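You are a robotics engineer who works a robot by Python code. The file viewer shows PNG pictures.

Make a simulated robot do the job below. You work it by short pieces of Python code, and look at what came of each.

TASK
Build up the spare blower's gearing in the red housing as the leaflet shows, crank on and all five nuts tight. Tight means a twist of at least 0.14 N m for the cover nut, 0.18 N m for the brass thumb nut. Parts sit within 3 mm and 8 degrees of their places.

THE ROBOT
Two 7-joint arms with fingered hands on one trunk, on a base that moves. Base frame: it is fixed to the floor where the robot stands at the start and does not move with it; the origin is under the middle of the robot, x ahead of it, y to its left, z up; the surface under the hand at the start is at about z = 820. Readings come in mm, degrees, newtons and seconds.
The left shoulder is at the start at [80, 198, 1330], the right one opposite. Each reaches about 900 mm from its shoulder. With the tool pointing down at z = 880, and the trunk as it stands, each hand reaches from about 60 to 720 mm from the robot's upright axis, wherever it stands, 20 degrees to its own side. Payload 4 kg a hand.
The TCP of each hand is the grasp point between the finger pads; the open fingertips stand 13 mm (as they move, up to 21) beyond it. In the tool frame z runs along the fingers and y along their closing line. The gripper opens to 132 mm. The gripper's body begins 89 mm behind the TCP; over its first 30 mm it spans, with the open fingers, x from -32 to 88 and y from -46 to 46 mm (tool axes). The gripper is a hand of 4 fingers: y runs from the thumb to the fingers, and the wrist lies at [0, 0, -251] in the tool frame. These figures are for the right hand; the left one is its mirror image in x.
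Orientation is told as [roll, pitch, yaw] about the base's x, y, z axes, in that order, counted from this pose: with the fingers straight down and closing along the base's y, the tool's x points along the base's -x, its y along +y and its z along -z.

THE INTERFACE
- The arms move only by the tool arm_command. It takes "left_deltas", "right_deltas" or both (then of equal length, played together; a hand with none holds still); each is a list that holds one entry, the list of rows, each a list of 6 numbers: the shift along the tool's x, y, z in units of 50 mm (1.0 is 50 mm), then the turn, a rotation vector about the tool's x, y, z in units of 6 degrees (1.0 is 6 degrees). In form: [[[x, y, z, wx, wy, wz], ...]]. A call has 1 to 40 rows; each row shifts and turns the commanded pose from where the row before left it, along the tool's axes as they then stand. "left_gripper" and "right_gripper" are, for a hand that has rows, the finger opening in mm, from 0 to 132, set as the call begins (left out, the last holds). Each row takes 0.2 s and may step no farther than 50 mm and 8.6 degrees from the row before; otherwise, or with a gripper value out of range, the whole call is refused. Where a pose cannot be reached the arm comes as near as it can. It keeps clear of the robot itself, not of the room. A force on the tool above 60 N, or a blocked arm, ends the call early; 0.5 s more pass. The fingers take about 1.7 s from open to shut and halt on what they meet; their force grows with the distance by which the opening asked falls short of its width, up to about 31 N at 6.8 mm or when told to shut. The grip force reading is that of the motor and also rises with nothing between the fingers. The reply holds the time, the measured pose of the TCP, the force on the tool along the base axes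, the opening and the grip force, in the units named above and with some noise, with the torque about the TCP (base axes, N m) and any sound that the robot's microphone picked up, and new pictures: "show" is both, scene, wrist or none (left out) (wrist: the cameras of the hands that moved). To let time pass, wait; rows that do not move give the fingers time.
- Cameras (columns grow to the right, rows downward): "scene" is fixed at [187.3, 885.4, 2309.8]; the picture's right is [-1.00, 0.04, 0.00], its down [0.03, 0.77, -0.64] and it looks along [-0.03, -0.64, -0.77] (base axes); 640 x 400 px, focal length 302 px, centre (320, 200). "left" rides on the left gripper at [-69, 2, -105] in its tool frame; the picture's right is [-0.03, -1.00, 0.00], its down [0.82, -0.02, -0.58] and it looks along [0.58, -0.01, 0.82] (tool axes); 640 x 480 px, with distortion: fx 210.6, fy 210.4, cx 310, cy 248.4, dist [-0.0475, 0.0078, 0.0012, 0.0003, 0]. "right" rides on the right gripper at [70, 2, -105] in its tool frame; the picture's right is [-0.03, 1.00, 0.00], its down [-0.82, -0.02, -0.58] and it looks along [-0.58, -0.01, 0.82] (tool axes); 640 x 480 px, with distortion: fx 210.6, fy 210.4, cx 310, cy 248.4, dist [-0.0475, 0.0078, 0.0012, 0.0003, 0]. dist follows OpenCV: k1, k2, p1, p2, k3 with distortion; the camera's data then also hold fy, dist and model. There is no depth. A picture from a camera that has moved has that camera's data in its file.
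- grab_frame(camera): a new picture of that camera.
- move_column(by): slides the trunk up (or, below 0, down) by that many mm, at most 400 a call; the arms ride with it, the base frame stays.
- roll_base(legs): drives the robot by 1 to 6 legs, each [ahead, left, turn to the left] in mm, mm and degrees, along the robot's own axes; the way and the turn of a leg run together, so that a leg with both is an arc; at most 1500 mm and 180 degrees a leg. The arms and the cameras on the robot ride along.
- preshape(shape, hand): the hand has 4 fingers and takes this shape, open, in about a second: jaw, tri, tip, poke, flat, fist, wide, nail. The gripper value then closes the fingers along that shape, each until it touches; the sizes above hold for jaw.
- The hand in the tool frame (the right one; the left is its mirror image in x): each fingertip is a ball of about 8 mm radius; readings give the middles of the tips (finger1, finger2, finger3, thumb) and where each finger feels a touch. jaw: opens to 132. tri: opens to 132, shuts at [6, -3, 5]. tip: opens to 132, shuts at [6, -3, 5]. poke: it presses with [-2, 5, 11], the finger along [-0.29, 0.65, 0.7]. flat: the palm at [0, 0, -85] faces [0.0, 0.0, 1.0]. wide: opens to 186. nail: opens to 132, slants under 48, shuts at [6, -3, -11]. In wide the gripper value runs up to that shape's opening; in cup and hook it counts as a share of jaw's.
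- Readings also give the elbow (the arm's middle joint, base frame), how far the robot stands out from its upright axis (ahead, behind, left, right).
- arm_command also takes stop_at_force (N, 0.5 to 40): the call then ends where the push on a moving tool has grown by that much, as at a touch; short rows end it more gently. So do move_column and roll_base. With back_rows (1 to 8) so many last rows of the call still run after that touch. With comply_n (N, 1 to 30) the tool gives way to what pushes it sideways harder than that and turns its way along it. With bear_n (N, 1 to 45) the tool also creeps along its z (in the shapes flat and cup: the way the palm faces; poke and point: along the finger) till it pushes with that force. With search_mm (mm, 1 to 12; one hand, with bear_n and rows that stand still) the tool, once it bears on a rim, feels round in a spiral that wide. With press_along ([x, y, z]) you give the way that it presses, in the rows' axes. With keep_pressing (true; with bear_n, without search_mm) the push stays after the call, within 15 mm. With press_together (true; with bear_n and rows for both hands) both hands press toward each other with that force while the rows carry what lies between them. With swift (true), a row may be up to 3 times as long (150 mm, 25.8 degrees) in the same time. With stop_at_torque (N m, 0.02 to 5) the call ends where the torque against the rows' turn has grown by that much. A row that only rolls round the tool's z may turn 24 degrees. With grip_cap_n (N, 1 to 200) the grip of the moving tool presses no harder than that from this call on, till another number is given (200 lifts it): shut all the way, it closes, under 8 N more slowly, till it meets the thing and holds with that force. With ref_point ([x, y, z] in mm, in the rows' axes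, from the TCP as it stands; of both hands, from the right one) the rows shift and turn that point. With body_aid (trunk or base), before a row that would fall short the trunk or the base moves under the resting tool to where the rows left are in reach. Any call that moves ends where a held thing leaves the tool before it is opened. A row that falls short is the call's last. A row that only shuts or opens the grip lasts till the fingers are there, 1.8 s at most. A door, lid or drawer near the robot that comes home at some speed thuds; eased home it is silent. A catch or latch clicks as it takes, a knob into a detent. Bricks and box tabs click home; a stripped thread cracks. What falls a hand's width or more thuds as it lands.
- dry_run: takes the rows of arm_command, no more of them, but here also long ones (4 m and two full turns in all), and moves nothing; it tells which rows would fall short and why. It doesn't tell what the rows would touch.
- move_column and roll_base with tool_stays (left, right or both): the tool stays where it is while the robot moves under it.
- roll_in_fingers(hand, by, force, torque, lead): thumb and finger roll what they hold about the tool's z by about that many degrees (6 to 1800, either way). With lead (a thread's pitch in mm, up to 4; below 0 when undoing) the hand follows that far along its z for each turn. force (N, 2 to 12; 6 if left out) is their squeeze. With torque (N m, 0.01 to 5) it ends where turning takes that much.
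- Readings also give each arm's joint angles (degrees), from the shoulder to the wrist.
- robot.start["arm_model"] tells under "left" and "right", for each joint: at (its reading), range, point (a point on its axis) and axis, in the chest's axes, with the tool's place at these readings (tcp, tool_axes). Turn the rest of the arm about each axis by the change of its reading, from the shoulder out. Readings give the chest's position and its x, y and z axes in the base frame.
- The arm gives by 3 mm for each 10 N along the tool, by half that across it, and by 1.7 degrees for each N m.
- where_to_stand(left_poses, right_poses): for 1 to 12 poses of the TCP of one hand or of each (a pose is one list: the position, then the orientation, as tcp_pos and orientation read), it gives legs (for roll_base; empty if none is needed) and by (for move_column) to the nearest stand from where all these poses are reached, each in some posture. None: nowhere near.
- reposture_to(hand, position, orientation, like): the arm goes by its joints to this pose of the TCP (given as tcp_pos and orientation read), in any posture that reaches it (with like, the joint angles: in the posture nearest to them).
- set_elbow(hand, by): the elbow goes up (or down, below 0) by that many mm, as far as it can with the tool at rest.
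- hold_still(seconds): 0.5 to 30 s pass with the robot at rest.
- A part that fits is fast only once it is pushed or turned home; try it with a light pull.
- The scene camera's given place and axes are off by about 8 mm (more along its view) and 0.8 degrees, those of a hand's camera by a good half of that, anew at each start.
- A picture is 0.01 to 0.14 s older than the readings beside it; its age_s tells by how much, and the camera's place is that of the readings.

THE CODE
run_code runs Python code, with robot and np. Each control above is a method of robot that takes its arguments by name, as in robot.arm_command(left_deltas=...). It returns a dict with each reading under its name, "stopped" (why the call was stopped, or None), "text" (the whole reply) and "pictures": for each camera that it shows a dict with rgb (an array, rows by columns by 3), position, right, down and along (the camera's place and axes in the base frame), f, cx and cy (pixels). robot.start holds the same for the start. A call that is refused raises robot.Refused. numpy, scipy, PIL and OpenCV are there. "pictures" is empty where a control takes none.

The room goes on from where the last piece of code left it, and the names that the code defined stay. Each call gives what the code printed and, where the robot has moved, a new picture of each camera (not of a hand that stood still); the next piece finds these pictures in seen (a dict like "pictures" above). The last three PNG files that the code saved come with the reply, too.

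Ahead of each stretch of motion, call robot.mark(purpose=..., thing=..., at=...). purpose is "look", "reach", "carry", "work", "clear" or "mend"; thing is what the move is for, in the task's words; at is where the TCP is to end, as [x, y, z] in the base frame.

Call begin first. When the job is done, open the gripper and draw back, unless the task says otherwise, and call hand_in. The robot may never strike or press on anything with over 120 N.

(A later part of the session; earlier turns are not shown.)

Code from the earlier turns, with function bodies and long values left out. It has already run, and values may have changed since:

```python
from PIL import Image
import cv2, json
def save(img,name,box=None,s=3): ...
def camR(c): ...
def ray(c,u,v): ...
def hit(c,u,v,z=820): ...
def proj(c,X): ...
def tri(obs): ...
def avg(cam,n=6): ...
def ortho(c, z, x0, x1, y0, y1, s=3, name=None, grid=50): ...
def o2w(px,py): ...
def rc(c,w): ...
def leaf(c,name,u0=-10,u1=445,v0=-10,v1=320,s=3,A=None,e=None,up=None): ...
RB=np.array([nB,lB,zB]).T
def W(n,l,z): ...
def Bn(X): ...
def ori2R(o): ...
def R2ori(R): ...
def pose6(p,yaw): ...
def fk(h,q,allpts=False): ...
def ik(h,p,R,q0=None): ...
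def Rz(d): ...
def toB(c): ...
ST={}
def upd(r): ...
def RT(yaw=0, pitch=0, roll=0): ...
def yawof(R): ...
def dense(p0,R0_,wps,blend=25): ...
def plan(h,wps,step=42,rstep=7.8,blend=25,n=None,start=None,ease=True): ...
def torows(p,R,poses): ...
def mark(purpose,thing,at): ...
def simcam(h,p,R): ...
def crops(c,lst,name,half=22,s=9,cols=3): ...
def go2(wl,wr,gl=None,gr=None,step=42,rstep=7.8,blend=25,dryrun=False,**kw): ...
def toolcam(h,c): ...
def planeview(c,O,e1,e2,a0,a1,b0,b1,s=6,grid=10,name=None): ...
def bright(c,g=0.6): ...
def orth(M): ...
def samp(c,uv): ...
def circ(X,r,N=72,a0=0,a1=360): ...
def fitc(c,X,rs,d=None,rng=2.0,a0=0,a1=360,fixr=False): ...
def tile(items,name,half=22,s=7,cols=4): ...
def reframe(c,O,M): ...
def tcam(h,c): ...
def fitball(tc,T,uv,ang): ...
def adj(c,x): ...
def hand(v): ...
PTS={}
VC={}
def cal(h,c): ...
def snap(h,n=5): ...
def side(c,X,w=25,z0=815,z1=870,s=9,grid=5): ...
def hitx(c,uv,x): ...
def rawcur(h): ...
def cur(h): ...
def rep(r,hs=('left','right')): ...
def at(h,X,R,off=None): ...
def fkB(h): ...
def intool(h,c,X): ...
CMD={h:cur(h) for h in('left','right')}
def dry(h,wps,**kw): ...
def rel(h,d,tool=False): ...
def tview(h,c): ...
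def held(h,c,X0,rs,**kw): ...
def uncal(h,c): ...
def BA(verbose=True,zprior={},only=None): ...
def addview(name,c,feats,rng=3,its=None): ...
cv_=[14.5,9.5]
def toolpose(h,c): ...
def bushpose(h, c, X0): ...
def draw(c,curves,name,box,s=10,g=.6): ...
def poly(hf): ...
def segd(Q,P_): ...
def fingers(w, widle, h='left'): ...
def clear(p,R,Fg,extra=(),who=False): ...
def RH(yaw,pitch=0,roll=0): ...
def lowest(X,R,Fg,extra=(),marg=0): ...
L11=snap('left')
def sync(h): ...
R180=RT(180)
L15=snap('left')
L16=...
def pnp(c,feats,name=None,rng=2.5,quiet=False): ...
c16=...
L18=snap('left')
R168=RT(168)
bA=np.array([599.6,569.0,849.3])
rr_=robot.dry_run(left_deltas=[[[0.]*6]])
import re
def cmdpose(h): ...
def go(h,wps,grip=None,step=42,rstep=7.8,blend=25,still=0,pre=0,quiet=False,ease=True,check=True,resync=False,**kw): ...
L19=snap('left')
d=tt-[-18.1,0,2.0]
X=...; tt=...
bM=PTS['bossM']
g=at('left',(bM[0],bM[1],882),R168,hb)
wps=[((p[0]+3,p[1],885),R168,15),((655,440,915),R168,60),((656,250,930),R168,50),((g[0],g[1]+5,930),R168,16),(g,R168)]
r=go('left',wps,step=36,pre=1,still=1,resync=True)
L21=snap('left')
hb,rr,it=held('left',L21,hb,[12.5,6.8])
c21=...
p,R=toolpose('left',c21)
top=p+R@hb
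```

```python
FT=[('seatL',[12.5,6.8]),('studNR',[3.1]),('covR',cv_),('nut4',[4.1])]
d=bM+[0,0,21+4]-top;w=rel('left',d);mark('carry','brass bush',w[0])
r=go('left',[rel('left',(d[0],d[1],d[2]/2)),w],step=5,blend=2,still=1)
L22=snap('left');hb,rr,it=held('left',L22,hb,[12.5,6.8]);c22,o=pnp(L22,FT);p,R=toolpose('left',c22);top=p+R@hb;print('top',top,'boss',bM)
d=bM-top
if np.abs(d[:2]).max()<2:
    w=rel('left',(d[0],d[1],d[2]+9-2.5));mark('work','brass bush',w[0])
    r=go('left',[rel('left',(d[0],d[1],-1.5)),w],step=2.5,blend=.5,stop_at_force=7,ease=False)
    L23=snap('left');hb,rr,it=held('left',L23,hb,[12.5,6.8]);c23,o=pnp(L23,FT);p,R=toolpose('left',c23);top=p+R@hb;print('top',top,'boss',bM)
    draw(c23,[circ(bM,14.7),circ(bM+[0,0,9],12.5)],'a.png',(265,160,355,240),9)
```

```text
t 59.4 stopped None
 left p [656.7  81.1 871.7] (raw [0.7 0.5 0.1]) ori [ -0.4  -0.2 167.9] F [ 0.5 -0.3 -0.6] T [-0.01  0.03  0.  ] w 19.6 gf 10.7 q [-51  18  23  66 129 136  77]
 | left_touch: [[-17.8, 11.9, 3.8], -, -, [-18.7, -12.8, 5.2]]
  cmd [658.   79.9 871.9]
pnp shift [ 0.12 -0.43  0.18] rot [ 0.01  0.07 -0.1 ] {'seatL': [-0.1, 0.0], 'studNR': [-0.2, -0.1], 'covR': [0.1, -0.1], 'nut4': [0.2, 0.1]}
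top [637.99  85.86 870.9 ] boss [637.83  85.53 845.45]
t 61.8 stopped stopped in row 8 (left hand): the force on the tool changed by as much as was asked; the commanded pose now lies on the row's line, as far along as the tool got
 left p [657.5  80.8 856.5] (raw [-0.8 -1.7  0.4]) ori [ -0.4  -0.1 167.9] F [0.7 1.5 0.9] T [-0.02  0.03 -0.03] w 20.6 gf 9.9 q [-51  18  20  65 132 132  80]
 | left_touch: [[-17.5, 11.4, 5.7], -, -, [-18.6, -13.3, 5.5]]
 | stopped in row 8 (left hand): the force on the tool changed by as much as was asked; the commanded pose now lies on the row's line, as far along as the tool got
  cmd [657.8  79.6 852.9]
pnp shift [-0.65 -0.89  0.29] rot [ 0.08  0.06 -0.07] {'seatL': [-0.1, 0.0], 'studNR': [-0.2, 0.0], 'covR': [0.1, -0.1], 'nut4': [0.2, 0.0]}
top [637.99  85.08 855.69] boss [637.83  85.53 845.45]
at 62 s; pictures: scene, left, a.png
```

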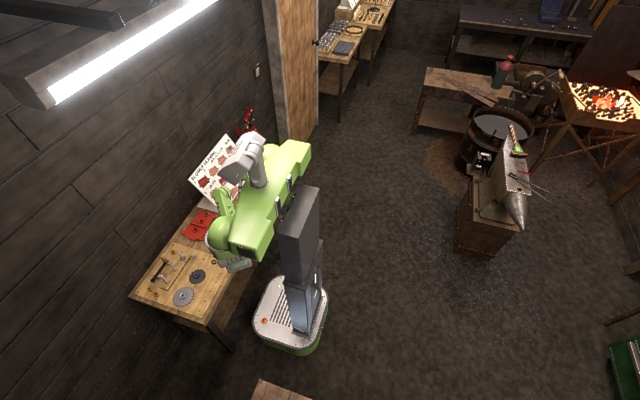

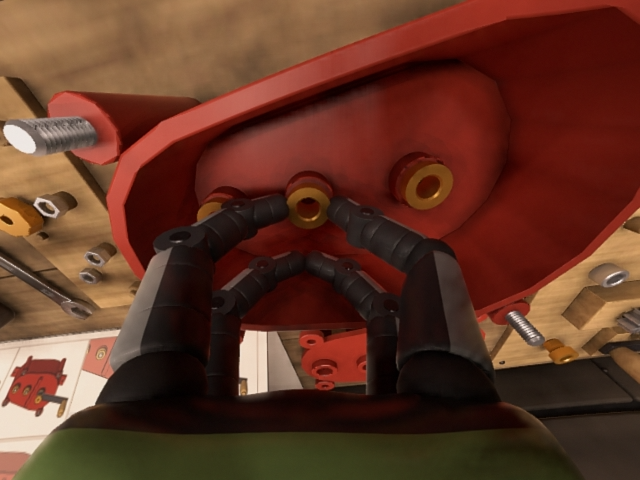

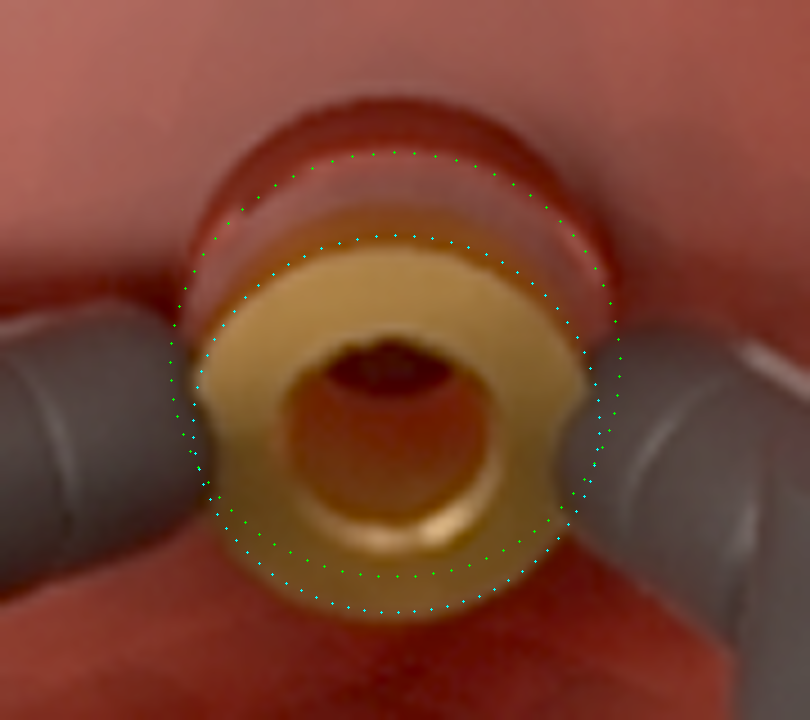

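```python
p=CMD['left'][0];mark('clear','brass bush',(p[0],p[1],925))
r=go('left',[((p[0]-1,p[1],880),R168),((p[0]-1,p[1]+8,925),R168)],grip=28,pre=2,step=26,resync=True)
L24=snap('left');R6=snap('right');its=[];PTS['seatM']=PTS['bossM']+[0,0,9]
addview('L24',L24,[('seatL',[12.5,6.8]),('seatM',[12.5,6.8]),('studNR',[3.1]),('studNL',[3.1]),('covR',cv_),('nut4',[4.1]),('nut1',[4.2]),('thumb',[13,3.5]),('spS',[9.5,6.4])],its=its,rng=2.5)
addview('R6',R6,[('seatL',[12.5,6.8]),('seatM',[12.5,6.8]),('studNR',[3.1]),('thumb',[13,3.5]),('nut1',[4.2]),('nut4',[4.1])],its=its,rng=2)
addview('L18',L18,[('seatL',[12.5,6.8]),('seatR',[12.5,6.8]),('bossM',[14.7,9.6]),('studNR',[3.1]),('studNL',[3.1]),('covL',cv_),('covR',cv_),('spB',[12.4,8.7])],its=its,rng=2.5)
tile(its,'a.png',half=19,s=4,cols=8);BA(only=['seatL','seatM','seatR','bossM'])
save(bright(L16,.8)['rgb'],'b.png',(490,310,640,440),9)
save(bright(L15,.8)['rgb'],'c.png',(480,290,640,410),8)
```

```text
t 64.0 stopped None
 left p [655.6  87.9 924.9] (raw [ 0.2  0.  -0. ]) ori [  0.2   0.3 167.9] F [-0.3 -0.   0.4] T [-0.03 -0.04  0.04] w 28.3 gf 0.1 q [-50  13  34  66 118 150  66]
  cmd [656.1  88.  925. ]
corr {'left': array([ 1.4 ,  1.4 ,  0.98,  0.18,  0.58, -0.1 ]), 'right': array([-4.79, -1.14,  2.97, -0.07, -0.04, -0.19])}
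bossM [638.1  85.4 845.5] 
seatL [637.9 150.6 854.3] 
seatM [638.1  85.1 854.2] 
{'L1': [0.5, -0.2, -0.2, 0.06, -0.02, 0.02], 'L10': [-0.1, 0.3, 0.1, 0.02, 0.11, -0.0], 'L15': [0.7, -0.2, -1.0, -0.0, -0.01, -0.18], 'L18': [-0.8, 0.1, 0.6, 0.08, 0.12, 0.02], 'L2': [0.4, -0.1, -0.4, 0.05, 0.06, 0.01], 'L24': [-0.2, 0.1, -0.1, -0.0, 0.02, -0.04], 'L4': [-0.2, -0.8, 0.2, -0.01, -0.05, 0.07], 'L6': [0.3, 1.2, 0.6, -0.06, -0.08, 0.0], 'L7': [-0.3, 1.0, 0.7, -0.04, -0.04, -0.09], 'R0': [-0.1, 0.0, 0.4, 0.06, -0.07, -0.01], 'R1': [-0.2, -0.6, -0.0, 0.05, 0.04, 0.04], 'R3': [-0.0, -0.3, 0.1, -0.11, -0.04, 0.1], 'R4': [0.1, -0.2, 0.0, -0.06, -0.03, 0.0], 'R6': [-0.0, -0.2, -0.6, 0.07, -0.02, -0.1]}
at 64 s; pictures: scene, left, a.png, b.png, c.png
```

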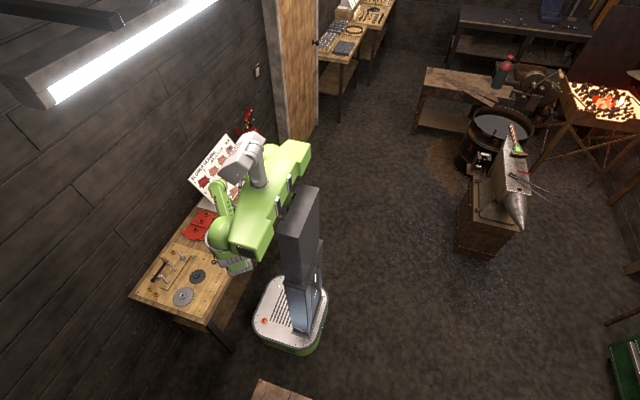

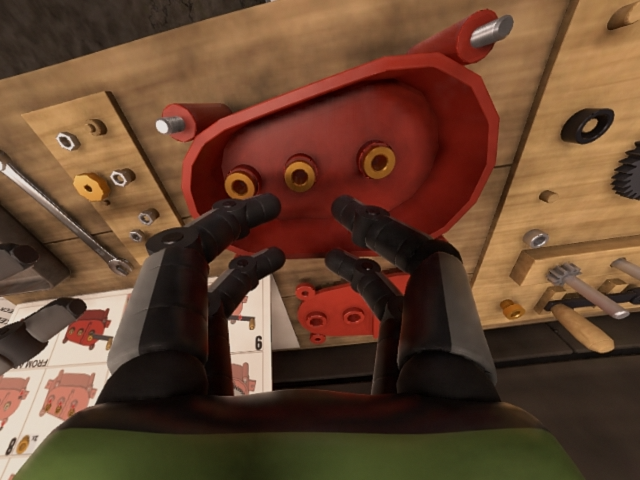

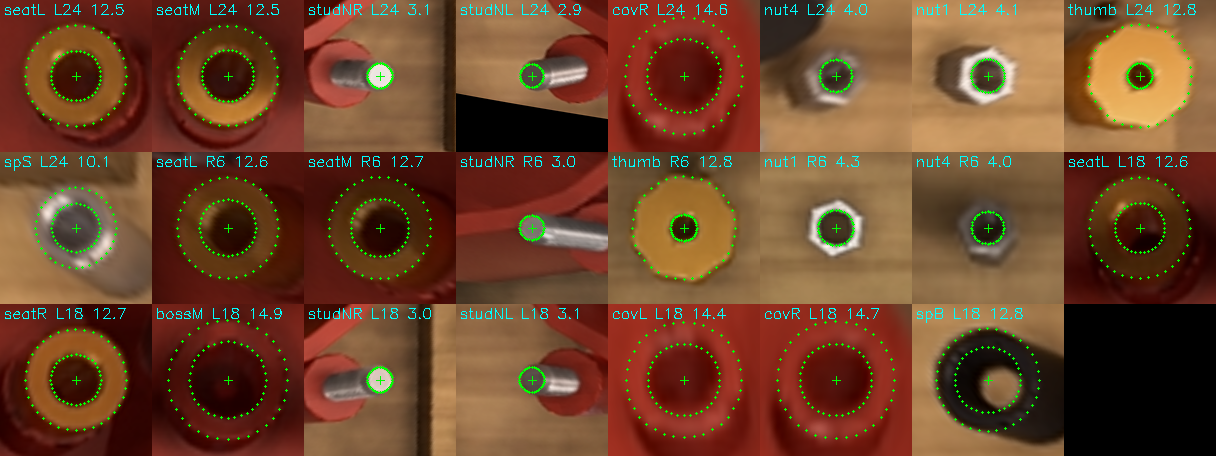

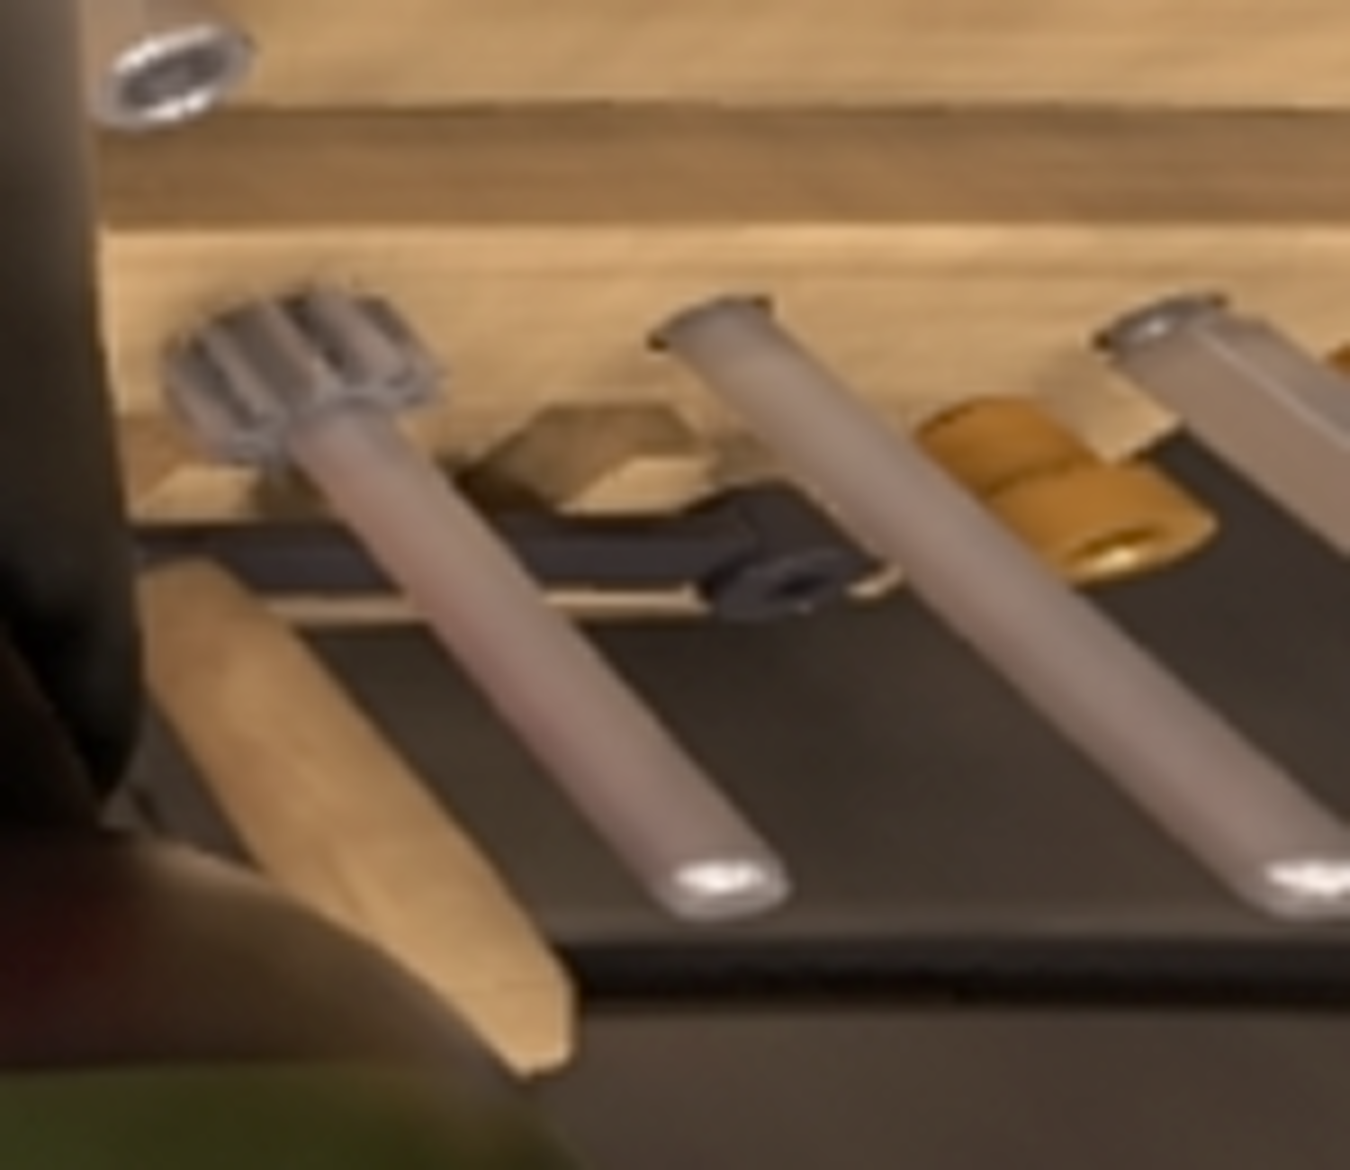

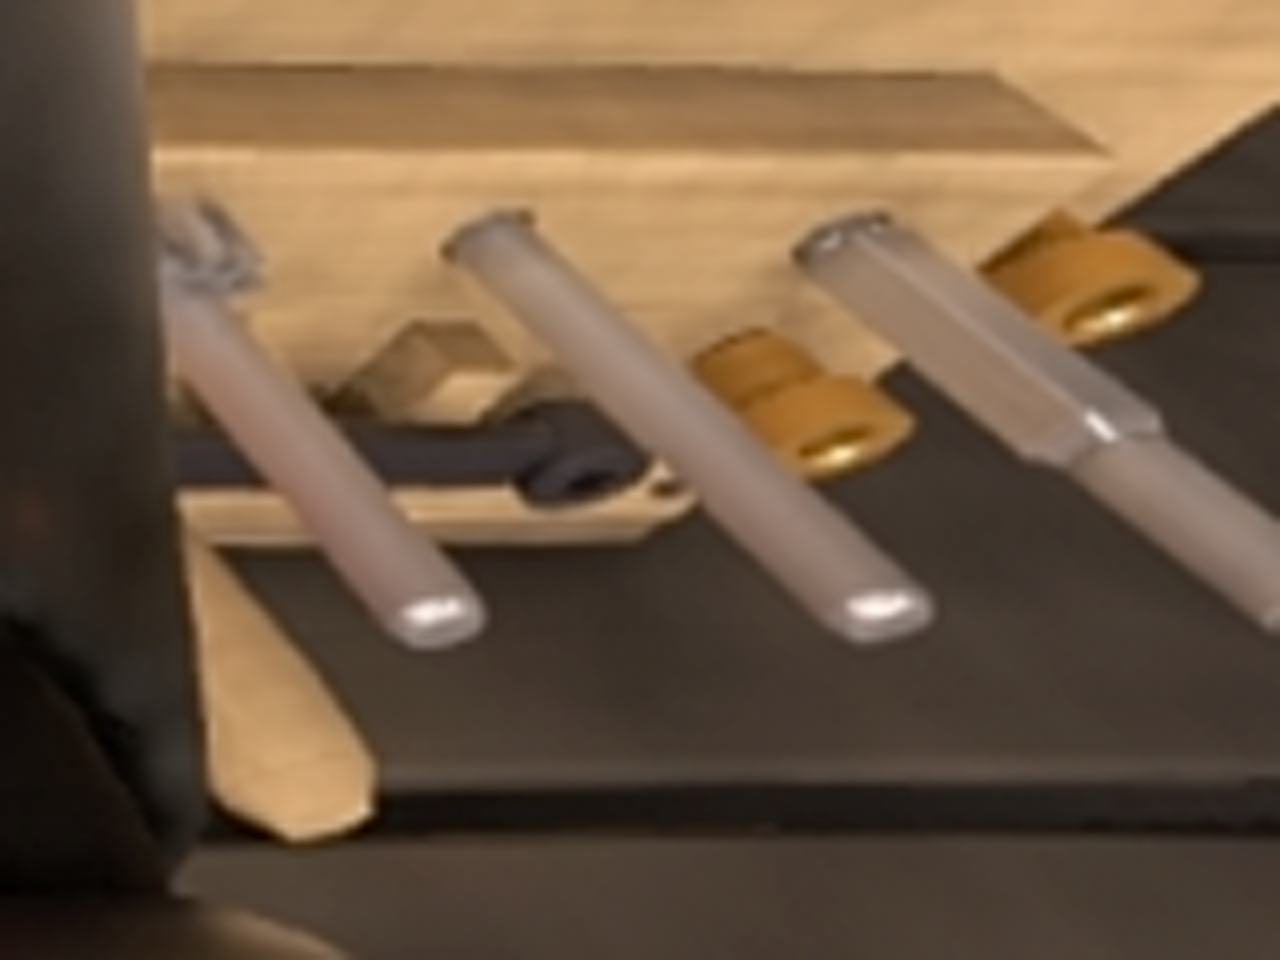

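```python
ims=[planeview(bright(c,.8),(799,0,0),(0,-1,0),(0,0,-1),-560,-330,-965,-820,4.2) for c in(VC['L18'],VC['L15'])]
Image.fromarray(np.vstack(ims)).save('a.png')
ims=[planeview(bright(c,.8),(799,0,0),(0,-1,0),(0,0,-1),-560,-330,-965,-820,4.2) for c in(L19,L11)]
Image.fromarray(np.vstack(ims)).save('b.png')
print(tri([(VC['L15'],480+888/8-.4,290+618/8-.4),(c16,490+1320/9-.4,310+888/9-.4),(VC['L1'],356,0)]))
```

```text
(array([797.63, 436.96, 913.89]), [array([-0.5, -0.7]), array([1.7, 0.2]), array([ 1.1, -2.3])])
at 64 s; pictures: a.png, b.png
```

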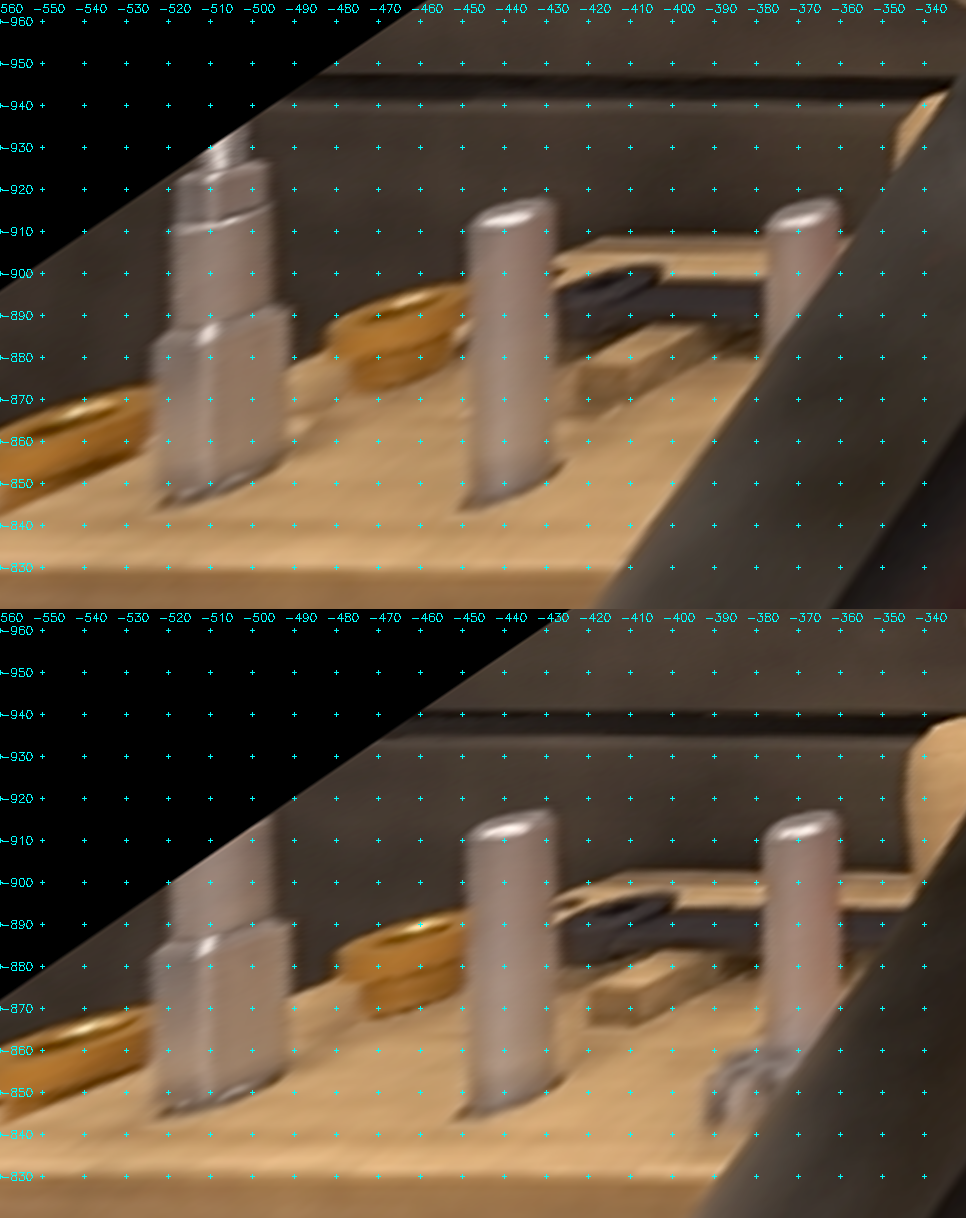

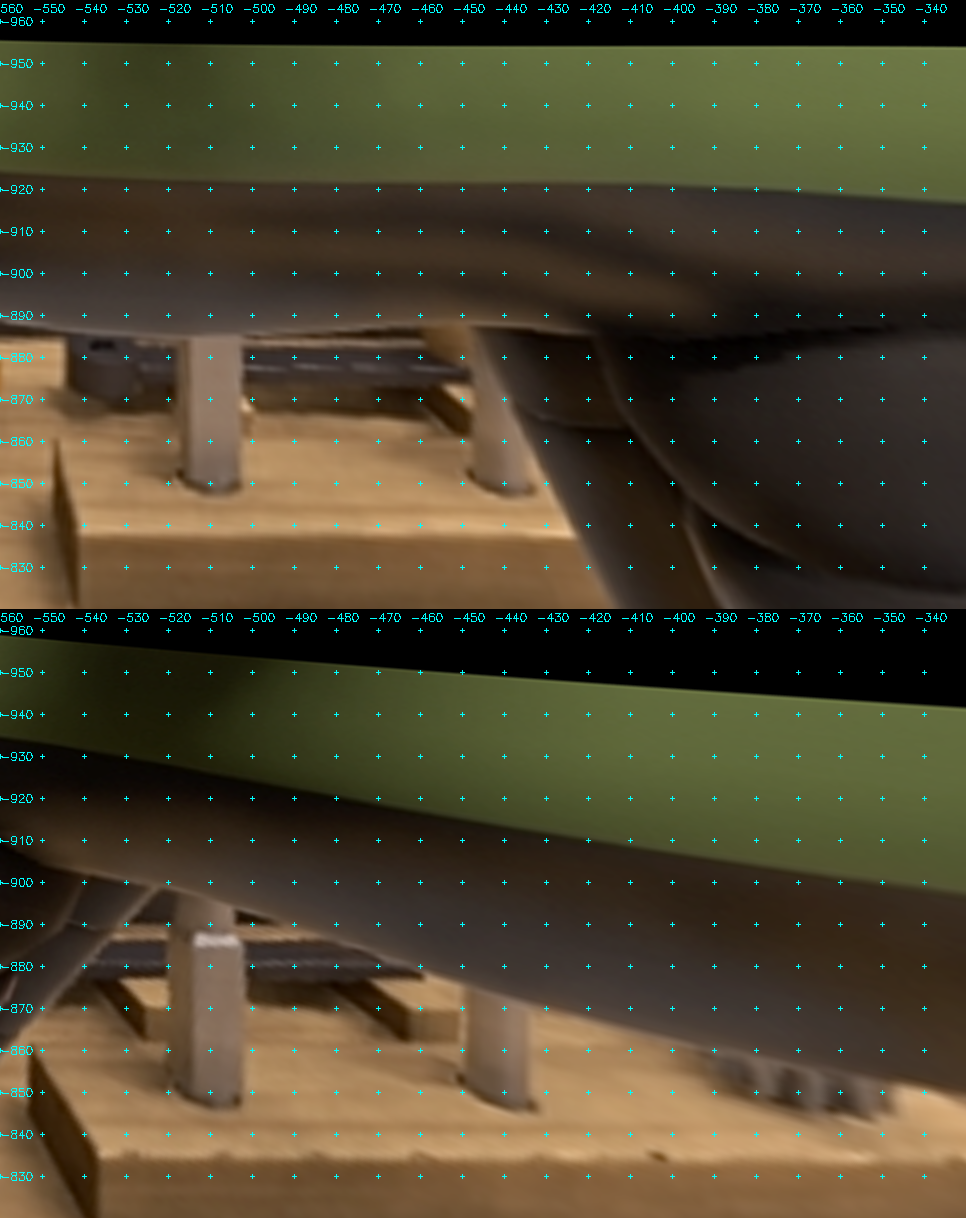

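```python
print('handle',tri([(VC['L15'],516,390),(VC['R1'],591,283),(VC['L24'],604,345),(VC['R0'],0,0)][:3]))
pT=PTS['pinTop'];g=at('left',(pT[0],pT[1],932),R180)
mark('reach','pinion shaft',g)
r=go('left',[((690,160,948),RT(172),40),((g[0]-12,g[1]-20,948),R180,25),(g,R180)],grip=34,still=1,resync=True)
L25=snap('left');X,rr=fitc(L25,pT,[5.2],rng=4);tt=intool('left',L25,X);print(X,rr,tt)
draw(L25,[circ(X,5.2),circ(X,6),circ((X[0],X[1],858),6),circ((X[0],X[1],858),14)],'a.png',(250,120,370,250),7,.8)
```

```text
handle (array([867.8 , 395.99, 910.7 ]), [array([ 1.3, -0.5]), array([ 0.6, -0.1]), array([-2.3,  0.8])])
t 66.4 stopped None
 left p [817.5 368.6 934.4] (raw [0.4 0.6 0.6]) ori [  0.2  -0.3 179.9] F [ 0.2  0.2 -0.2] T [ 0.04 -0.01 -0.04] w 34.6 gf 0.1 q [-11  11  42  61 118 150  38]
  cmd [817.  369.9 937. ]
[798.87 367.93 915.41] [5.12] [-18.59   0.7   19.06]
at 66 s; pictures: scene, left, a.png
```

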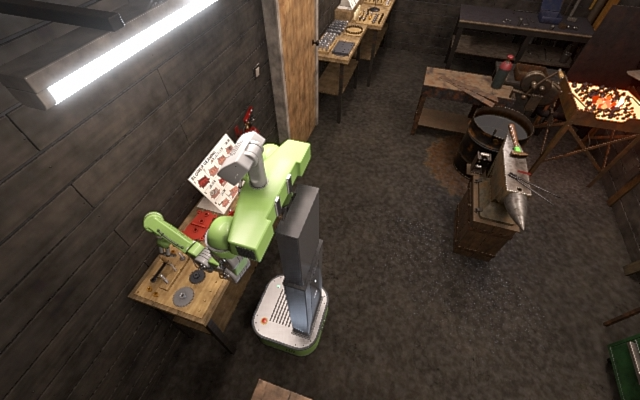

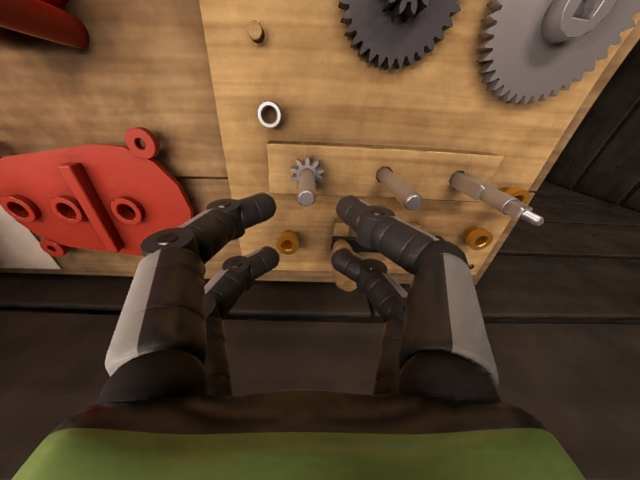

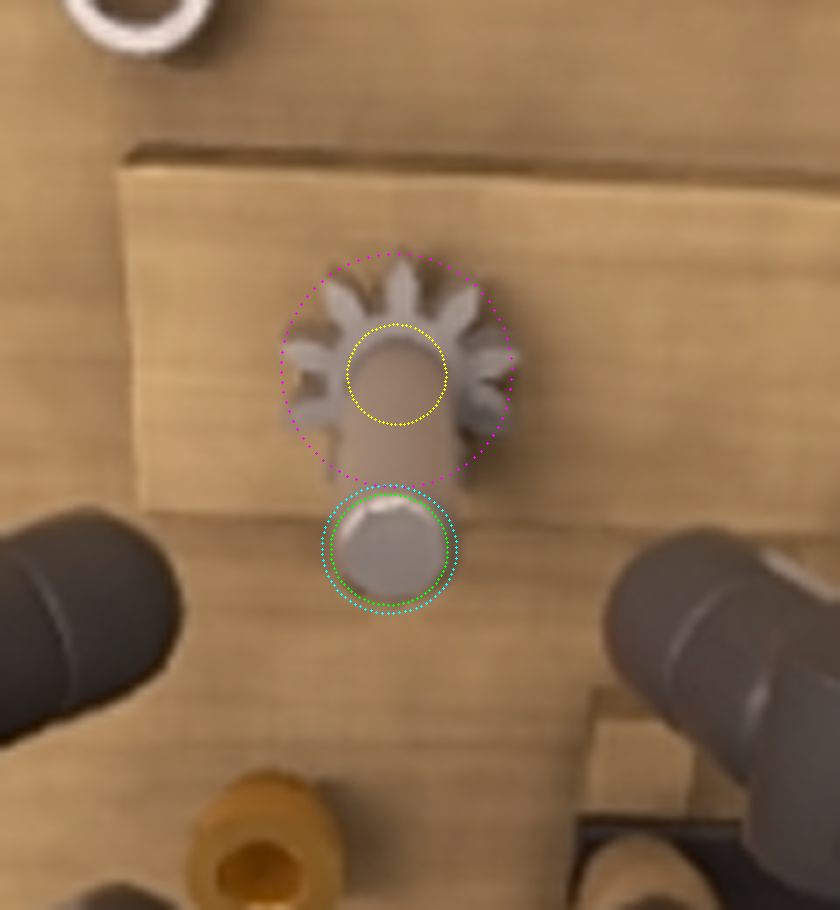

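```python
Xm,rr=fitc(L25,(799,438.5,915),[5.2],rng=4);print('plain top',Xm,rr);PTS['plainTop']=Xm
d=tt-[-18.1,0,-4];w=rel('left',d,True);mark('reach','pinion shaft',w[0])
r=go('left',[rel('left',(d[0],d[1],6),True),w],step=6,blend=2,stop_at_force=3)
if r['ok']:
    r=go('left',[],grip=0,still=4,grip_cap_n=15);print(r['left_fingertips'])
    L26=snap('left');hs,rr,it=held('left',L26,(-18.1,0,-4),[5.2],rng=2.5);print(hs,rr)
    draw(tview('left',L26),[circ(hs,5.2),circ(hs+[0,0,57],14.4),circ(hs+[0,0,57],6)],'a.png',(265,140,355,240),9,.8)
```

```text
plain top [799.54 436.72 915.  ] [5.22]
t 68.3 stopped None
 left p [817.4 370.1 912.8] (raw [-0.1 -1.5  0.4]) ori [  0.   -0.2 179.9] F [ 1.  -0.1  0.7] T [ 0.   -0.01  0.02] w 34.6 gf 0.1 q [-11  12  37  63 122 145  42]
  cmd [817.2 368.1 911.6]
t 70.5 stopped None
 left p [817.2 369.5 913. ] (raw [-0.2 -1.5  0.4]) ori [  0.1  -0.2 179.9] F [0.4 0.7 0.8] T [-0.02 -0.02  0.  ] w 4.9 gf 6.6 q [-11  12  37  63 122 145  42]
 | left_mean force: [-0.04, -0.07, 0.11]
 | left_touch: [[-17.4, 5.4, 4.7], -, -, [-16.9, -6.8, 5.0]]
 | right_mean force: [0.03, 0.03, 0.0]
  cmd [817.2 368.1 911.6]
[[-18.3, 8.5, 5.0], [17.7, 4.7, 4.4], [18.0, -5.4, 4.3], [-19.1, -11.9, 4.5]]
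[-16.95  -0.82  -4.  ] [5.05]
at 70 s; pictures: scene, left, a.png
```

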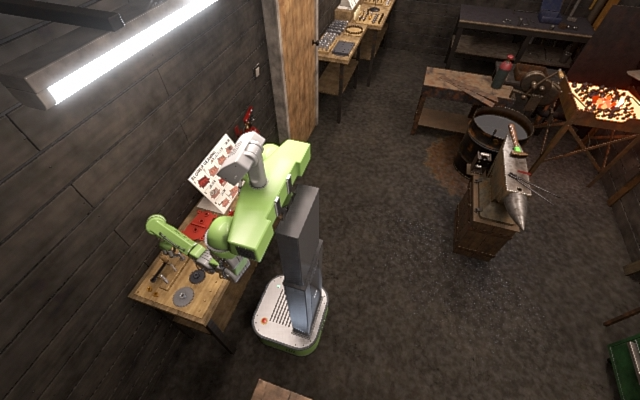

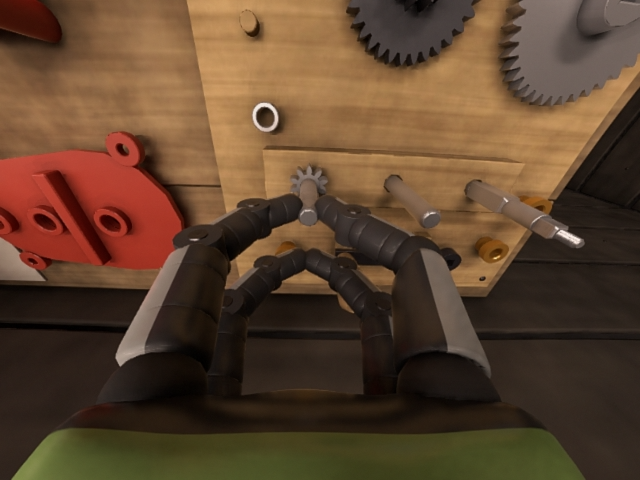

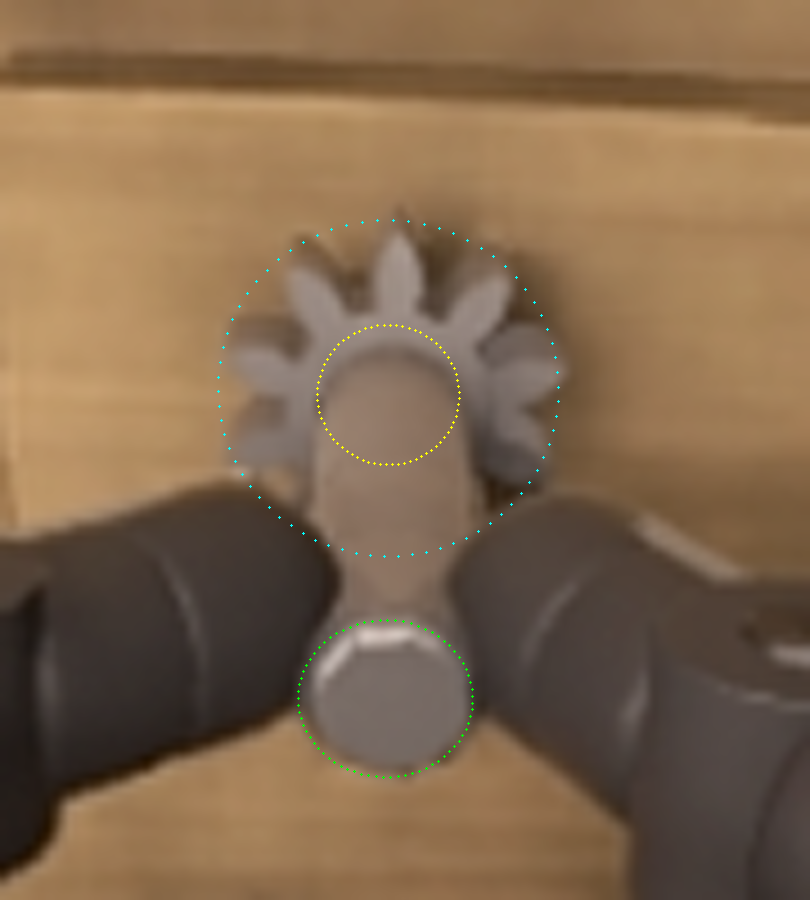

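```python
p=cur('left')[0];mark('carry','pinion shaft',p+[0,0,80])
r=upd(robot.move_column(by=80));rep(r);print(r['left_fingertips'],r['chest position']);sync('left');sync('right')
L27=snap('left');hs,rr,it=held('left',L27,hs,[5.2],rng=2.5);print(hs,rr)
draw(tview('left',L27),[circ(hs,5.2),circ(hs+[0,0,53],14.4),circ(hs+[0,0,53],6),circ(hs+[0,0,87],6)],'a.png',(265,140,355,240),9,.8)
```

```text
t 72.0 stopped None
 left p [818.1 368.9 992.8] (raw [-0.2 -0.7  0.6]) ori [  0.1  -0.1 179.9] F [-0.4  0.1 -1.7] T [-0.02 -0.02  0.01] w 4.3 gf 15.1 q [-11  11  38  62 122 145  42]
 right p [ 639.8 -128.7 1039.8] (raw [-1.9 -1.2 -0.8]) ori [ 0.  -5.3  0.2] F [-0.6 -0.4  0.5] T [ 0.03  0.02 -0.01] w 131.9 gf 0.0 q [ 36 -36  80  74 122 149  -5]
 | left_touch: [[-16.1, 5.2, 4.4], -, -, [-16.8, -7.0, 4.5]]
[[-18.1, 9.9, 5.3], [17.7, 4.7, 4.4], [18.0, -5.4, 4.3], [-19.1, -11.9, 4.5]] [338.9, 154.4, 1413.4]
[-16.45  -0.65  -4.  ] [5.21]
at 72 s; pictures: scene, right, left, a.png
```

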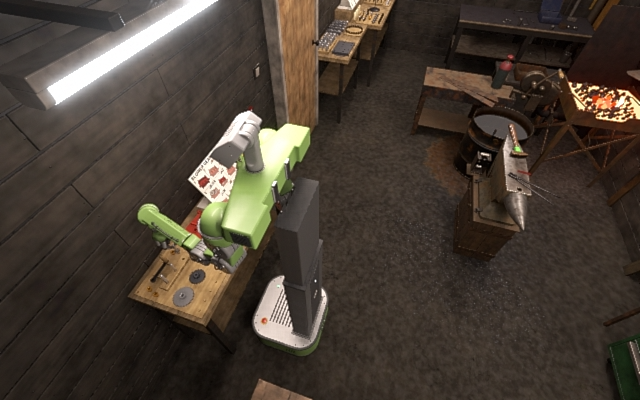

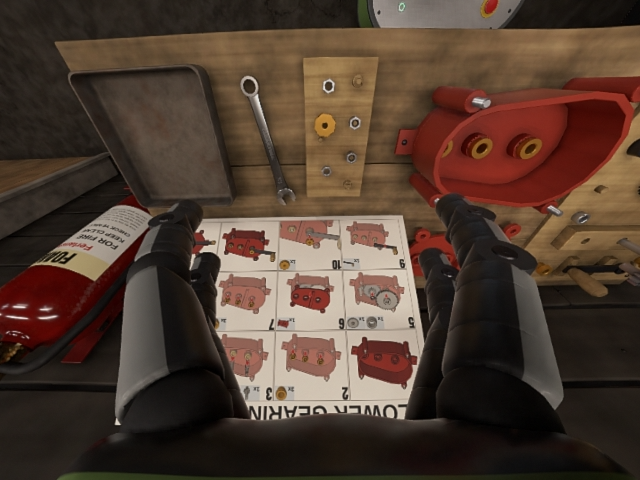

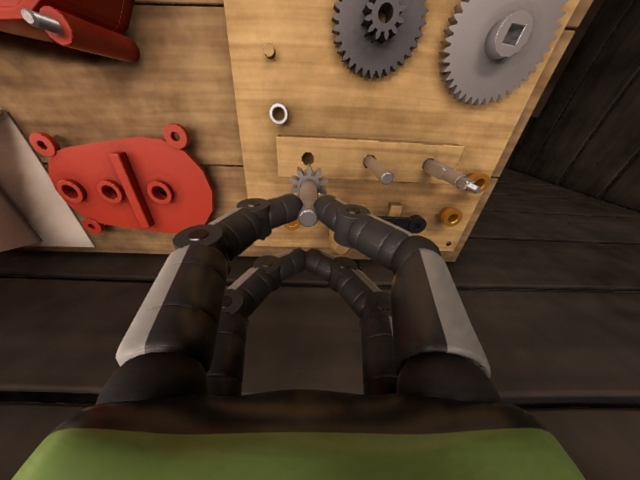

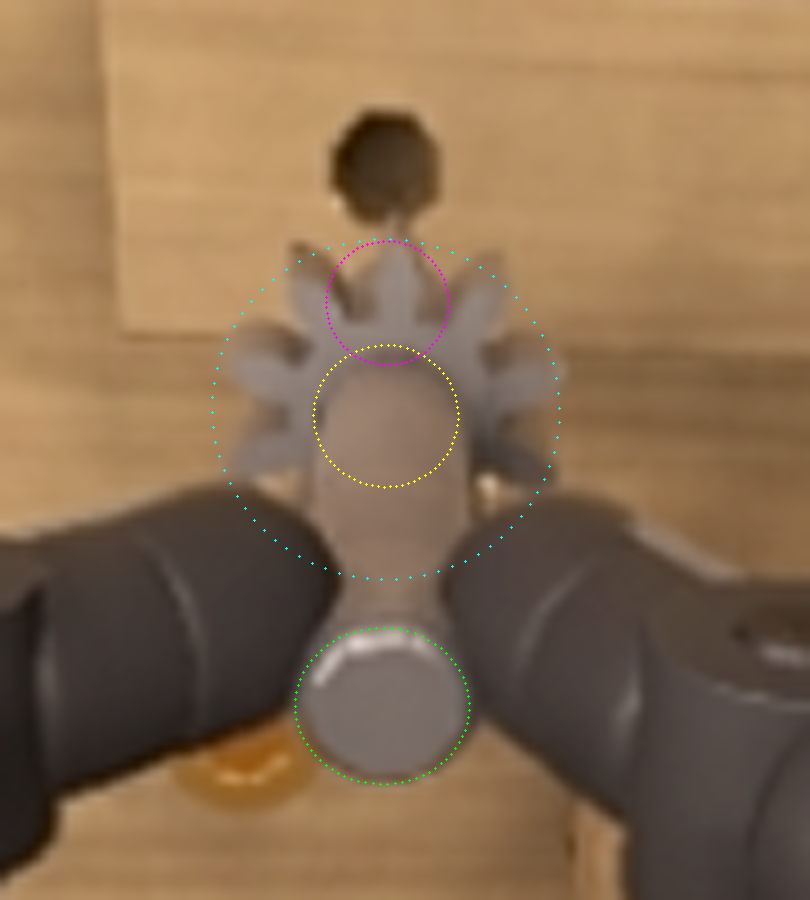

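```python
sR=PTS['seatR'];print(sR)
g=at('left',(sR[0],sR[1],986),R180,hs)
mark('carry','pinion shaft',g)
r=go('left',[((790,310,1002),R180,30),((g[0]+4,g[1]+14,1002),R180,14),(g,R180)],step=36,still=1,resync=True);print(r['left_fingertips'])
L28=snap('left');hs,rr,it=held('left',L28,hs,[5.2],rng=2.5);print(hs,rr)
R7=snap('right')
c28,o=pnp(L28,[('seatL',[12.5,6.8]),('seatM',[12.5,6.8]),('studNR',[3.1]),('studNL',[3.1]),('nut4',[4.1]),('nut1',[4.2]),('thumb',[13,3.5])])
cR7,o=pnp(R7,[('seatL',[12.5,6.8]),('studNR',[3.1]),('studNL',[3.1]),('nut4',[4.1]),('nut1',[4.2]),('thumb',[13,3.5])])
p,R=toolpose('left',c28);top=p+R@hs;print('top',top)
cv=[circ(top,5.2),circ(top-[0,0,53],14.4),circ(top-[0,0,65],14.4),circ(top-[0,0,87],6),circ(sR,12.5),circ(sR,6.5)]
a=draw(c28,cv,None,(265,130,355,240),8,.7);u=proj(cR7,top-[0,0,60])[0].astype(int)
b=draw(cR7,cv,None,(u[0]-55,u[1]-55,u[0]+55,u[1]+55),8,.7);Image.fromarray(np.hstack([a,b])).save('a.png')
```

```text
[637.36  32.71 854.29]
t 74.9 stopped None
 left p [653.9  30.8 982.1] (raw [-0.7  0.5  0.1]) ori [ -0.3   0.  179.9] F [ 0.3 -0.6 -1.6] T [-0.    0.01  0.  ] w 4.2 gf 14.8 q [-54  28  17  63 127 138  91]
 | left_touch: [[-15.3, 4.7, 5.2], -, -, [-16.9, -7.3, 5.0]]
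  cmd [653.8  32.1 982. ]
[[-18.1, 7.7, 5.6], [17.7, 4.7, 4.4], [18.0, -5.4, 4.3], [-19.7, -11.1, 4.5]]
[-16.25  -0.75  -4.  ] [4.92]
pnp shift [-0.94  0.81 -0.03] rot [ 0.06 -0.05  0.03] {'seatL': [0.1, -0.1], 'seatM': [0.2, -0.0], 'studNR': [0.1, -0.2], 'studNL': [-0.1, 0.2], 'nut4': [0.1, 0.1], 'nut1': [-0.0, -0.0], 'thumb': [-0.2, -0.0]}
pnp shift [-0.44 -0.76 -0.26] rot [ 0.01 -0.02 -0.02] {'seatL': [0.1, 0.1], 'studNR': [-0.2, -0.2], 'nut4': [0.0, 0.1], 'nut1': [0.0, -0.0], 'thumb': [-0.0, -0.1]}
top [636.65  32.26 986.03]
at 75 s; pictures: scene, left, a.png
```

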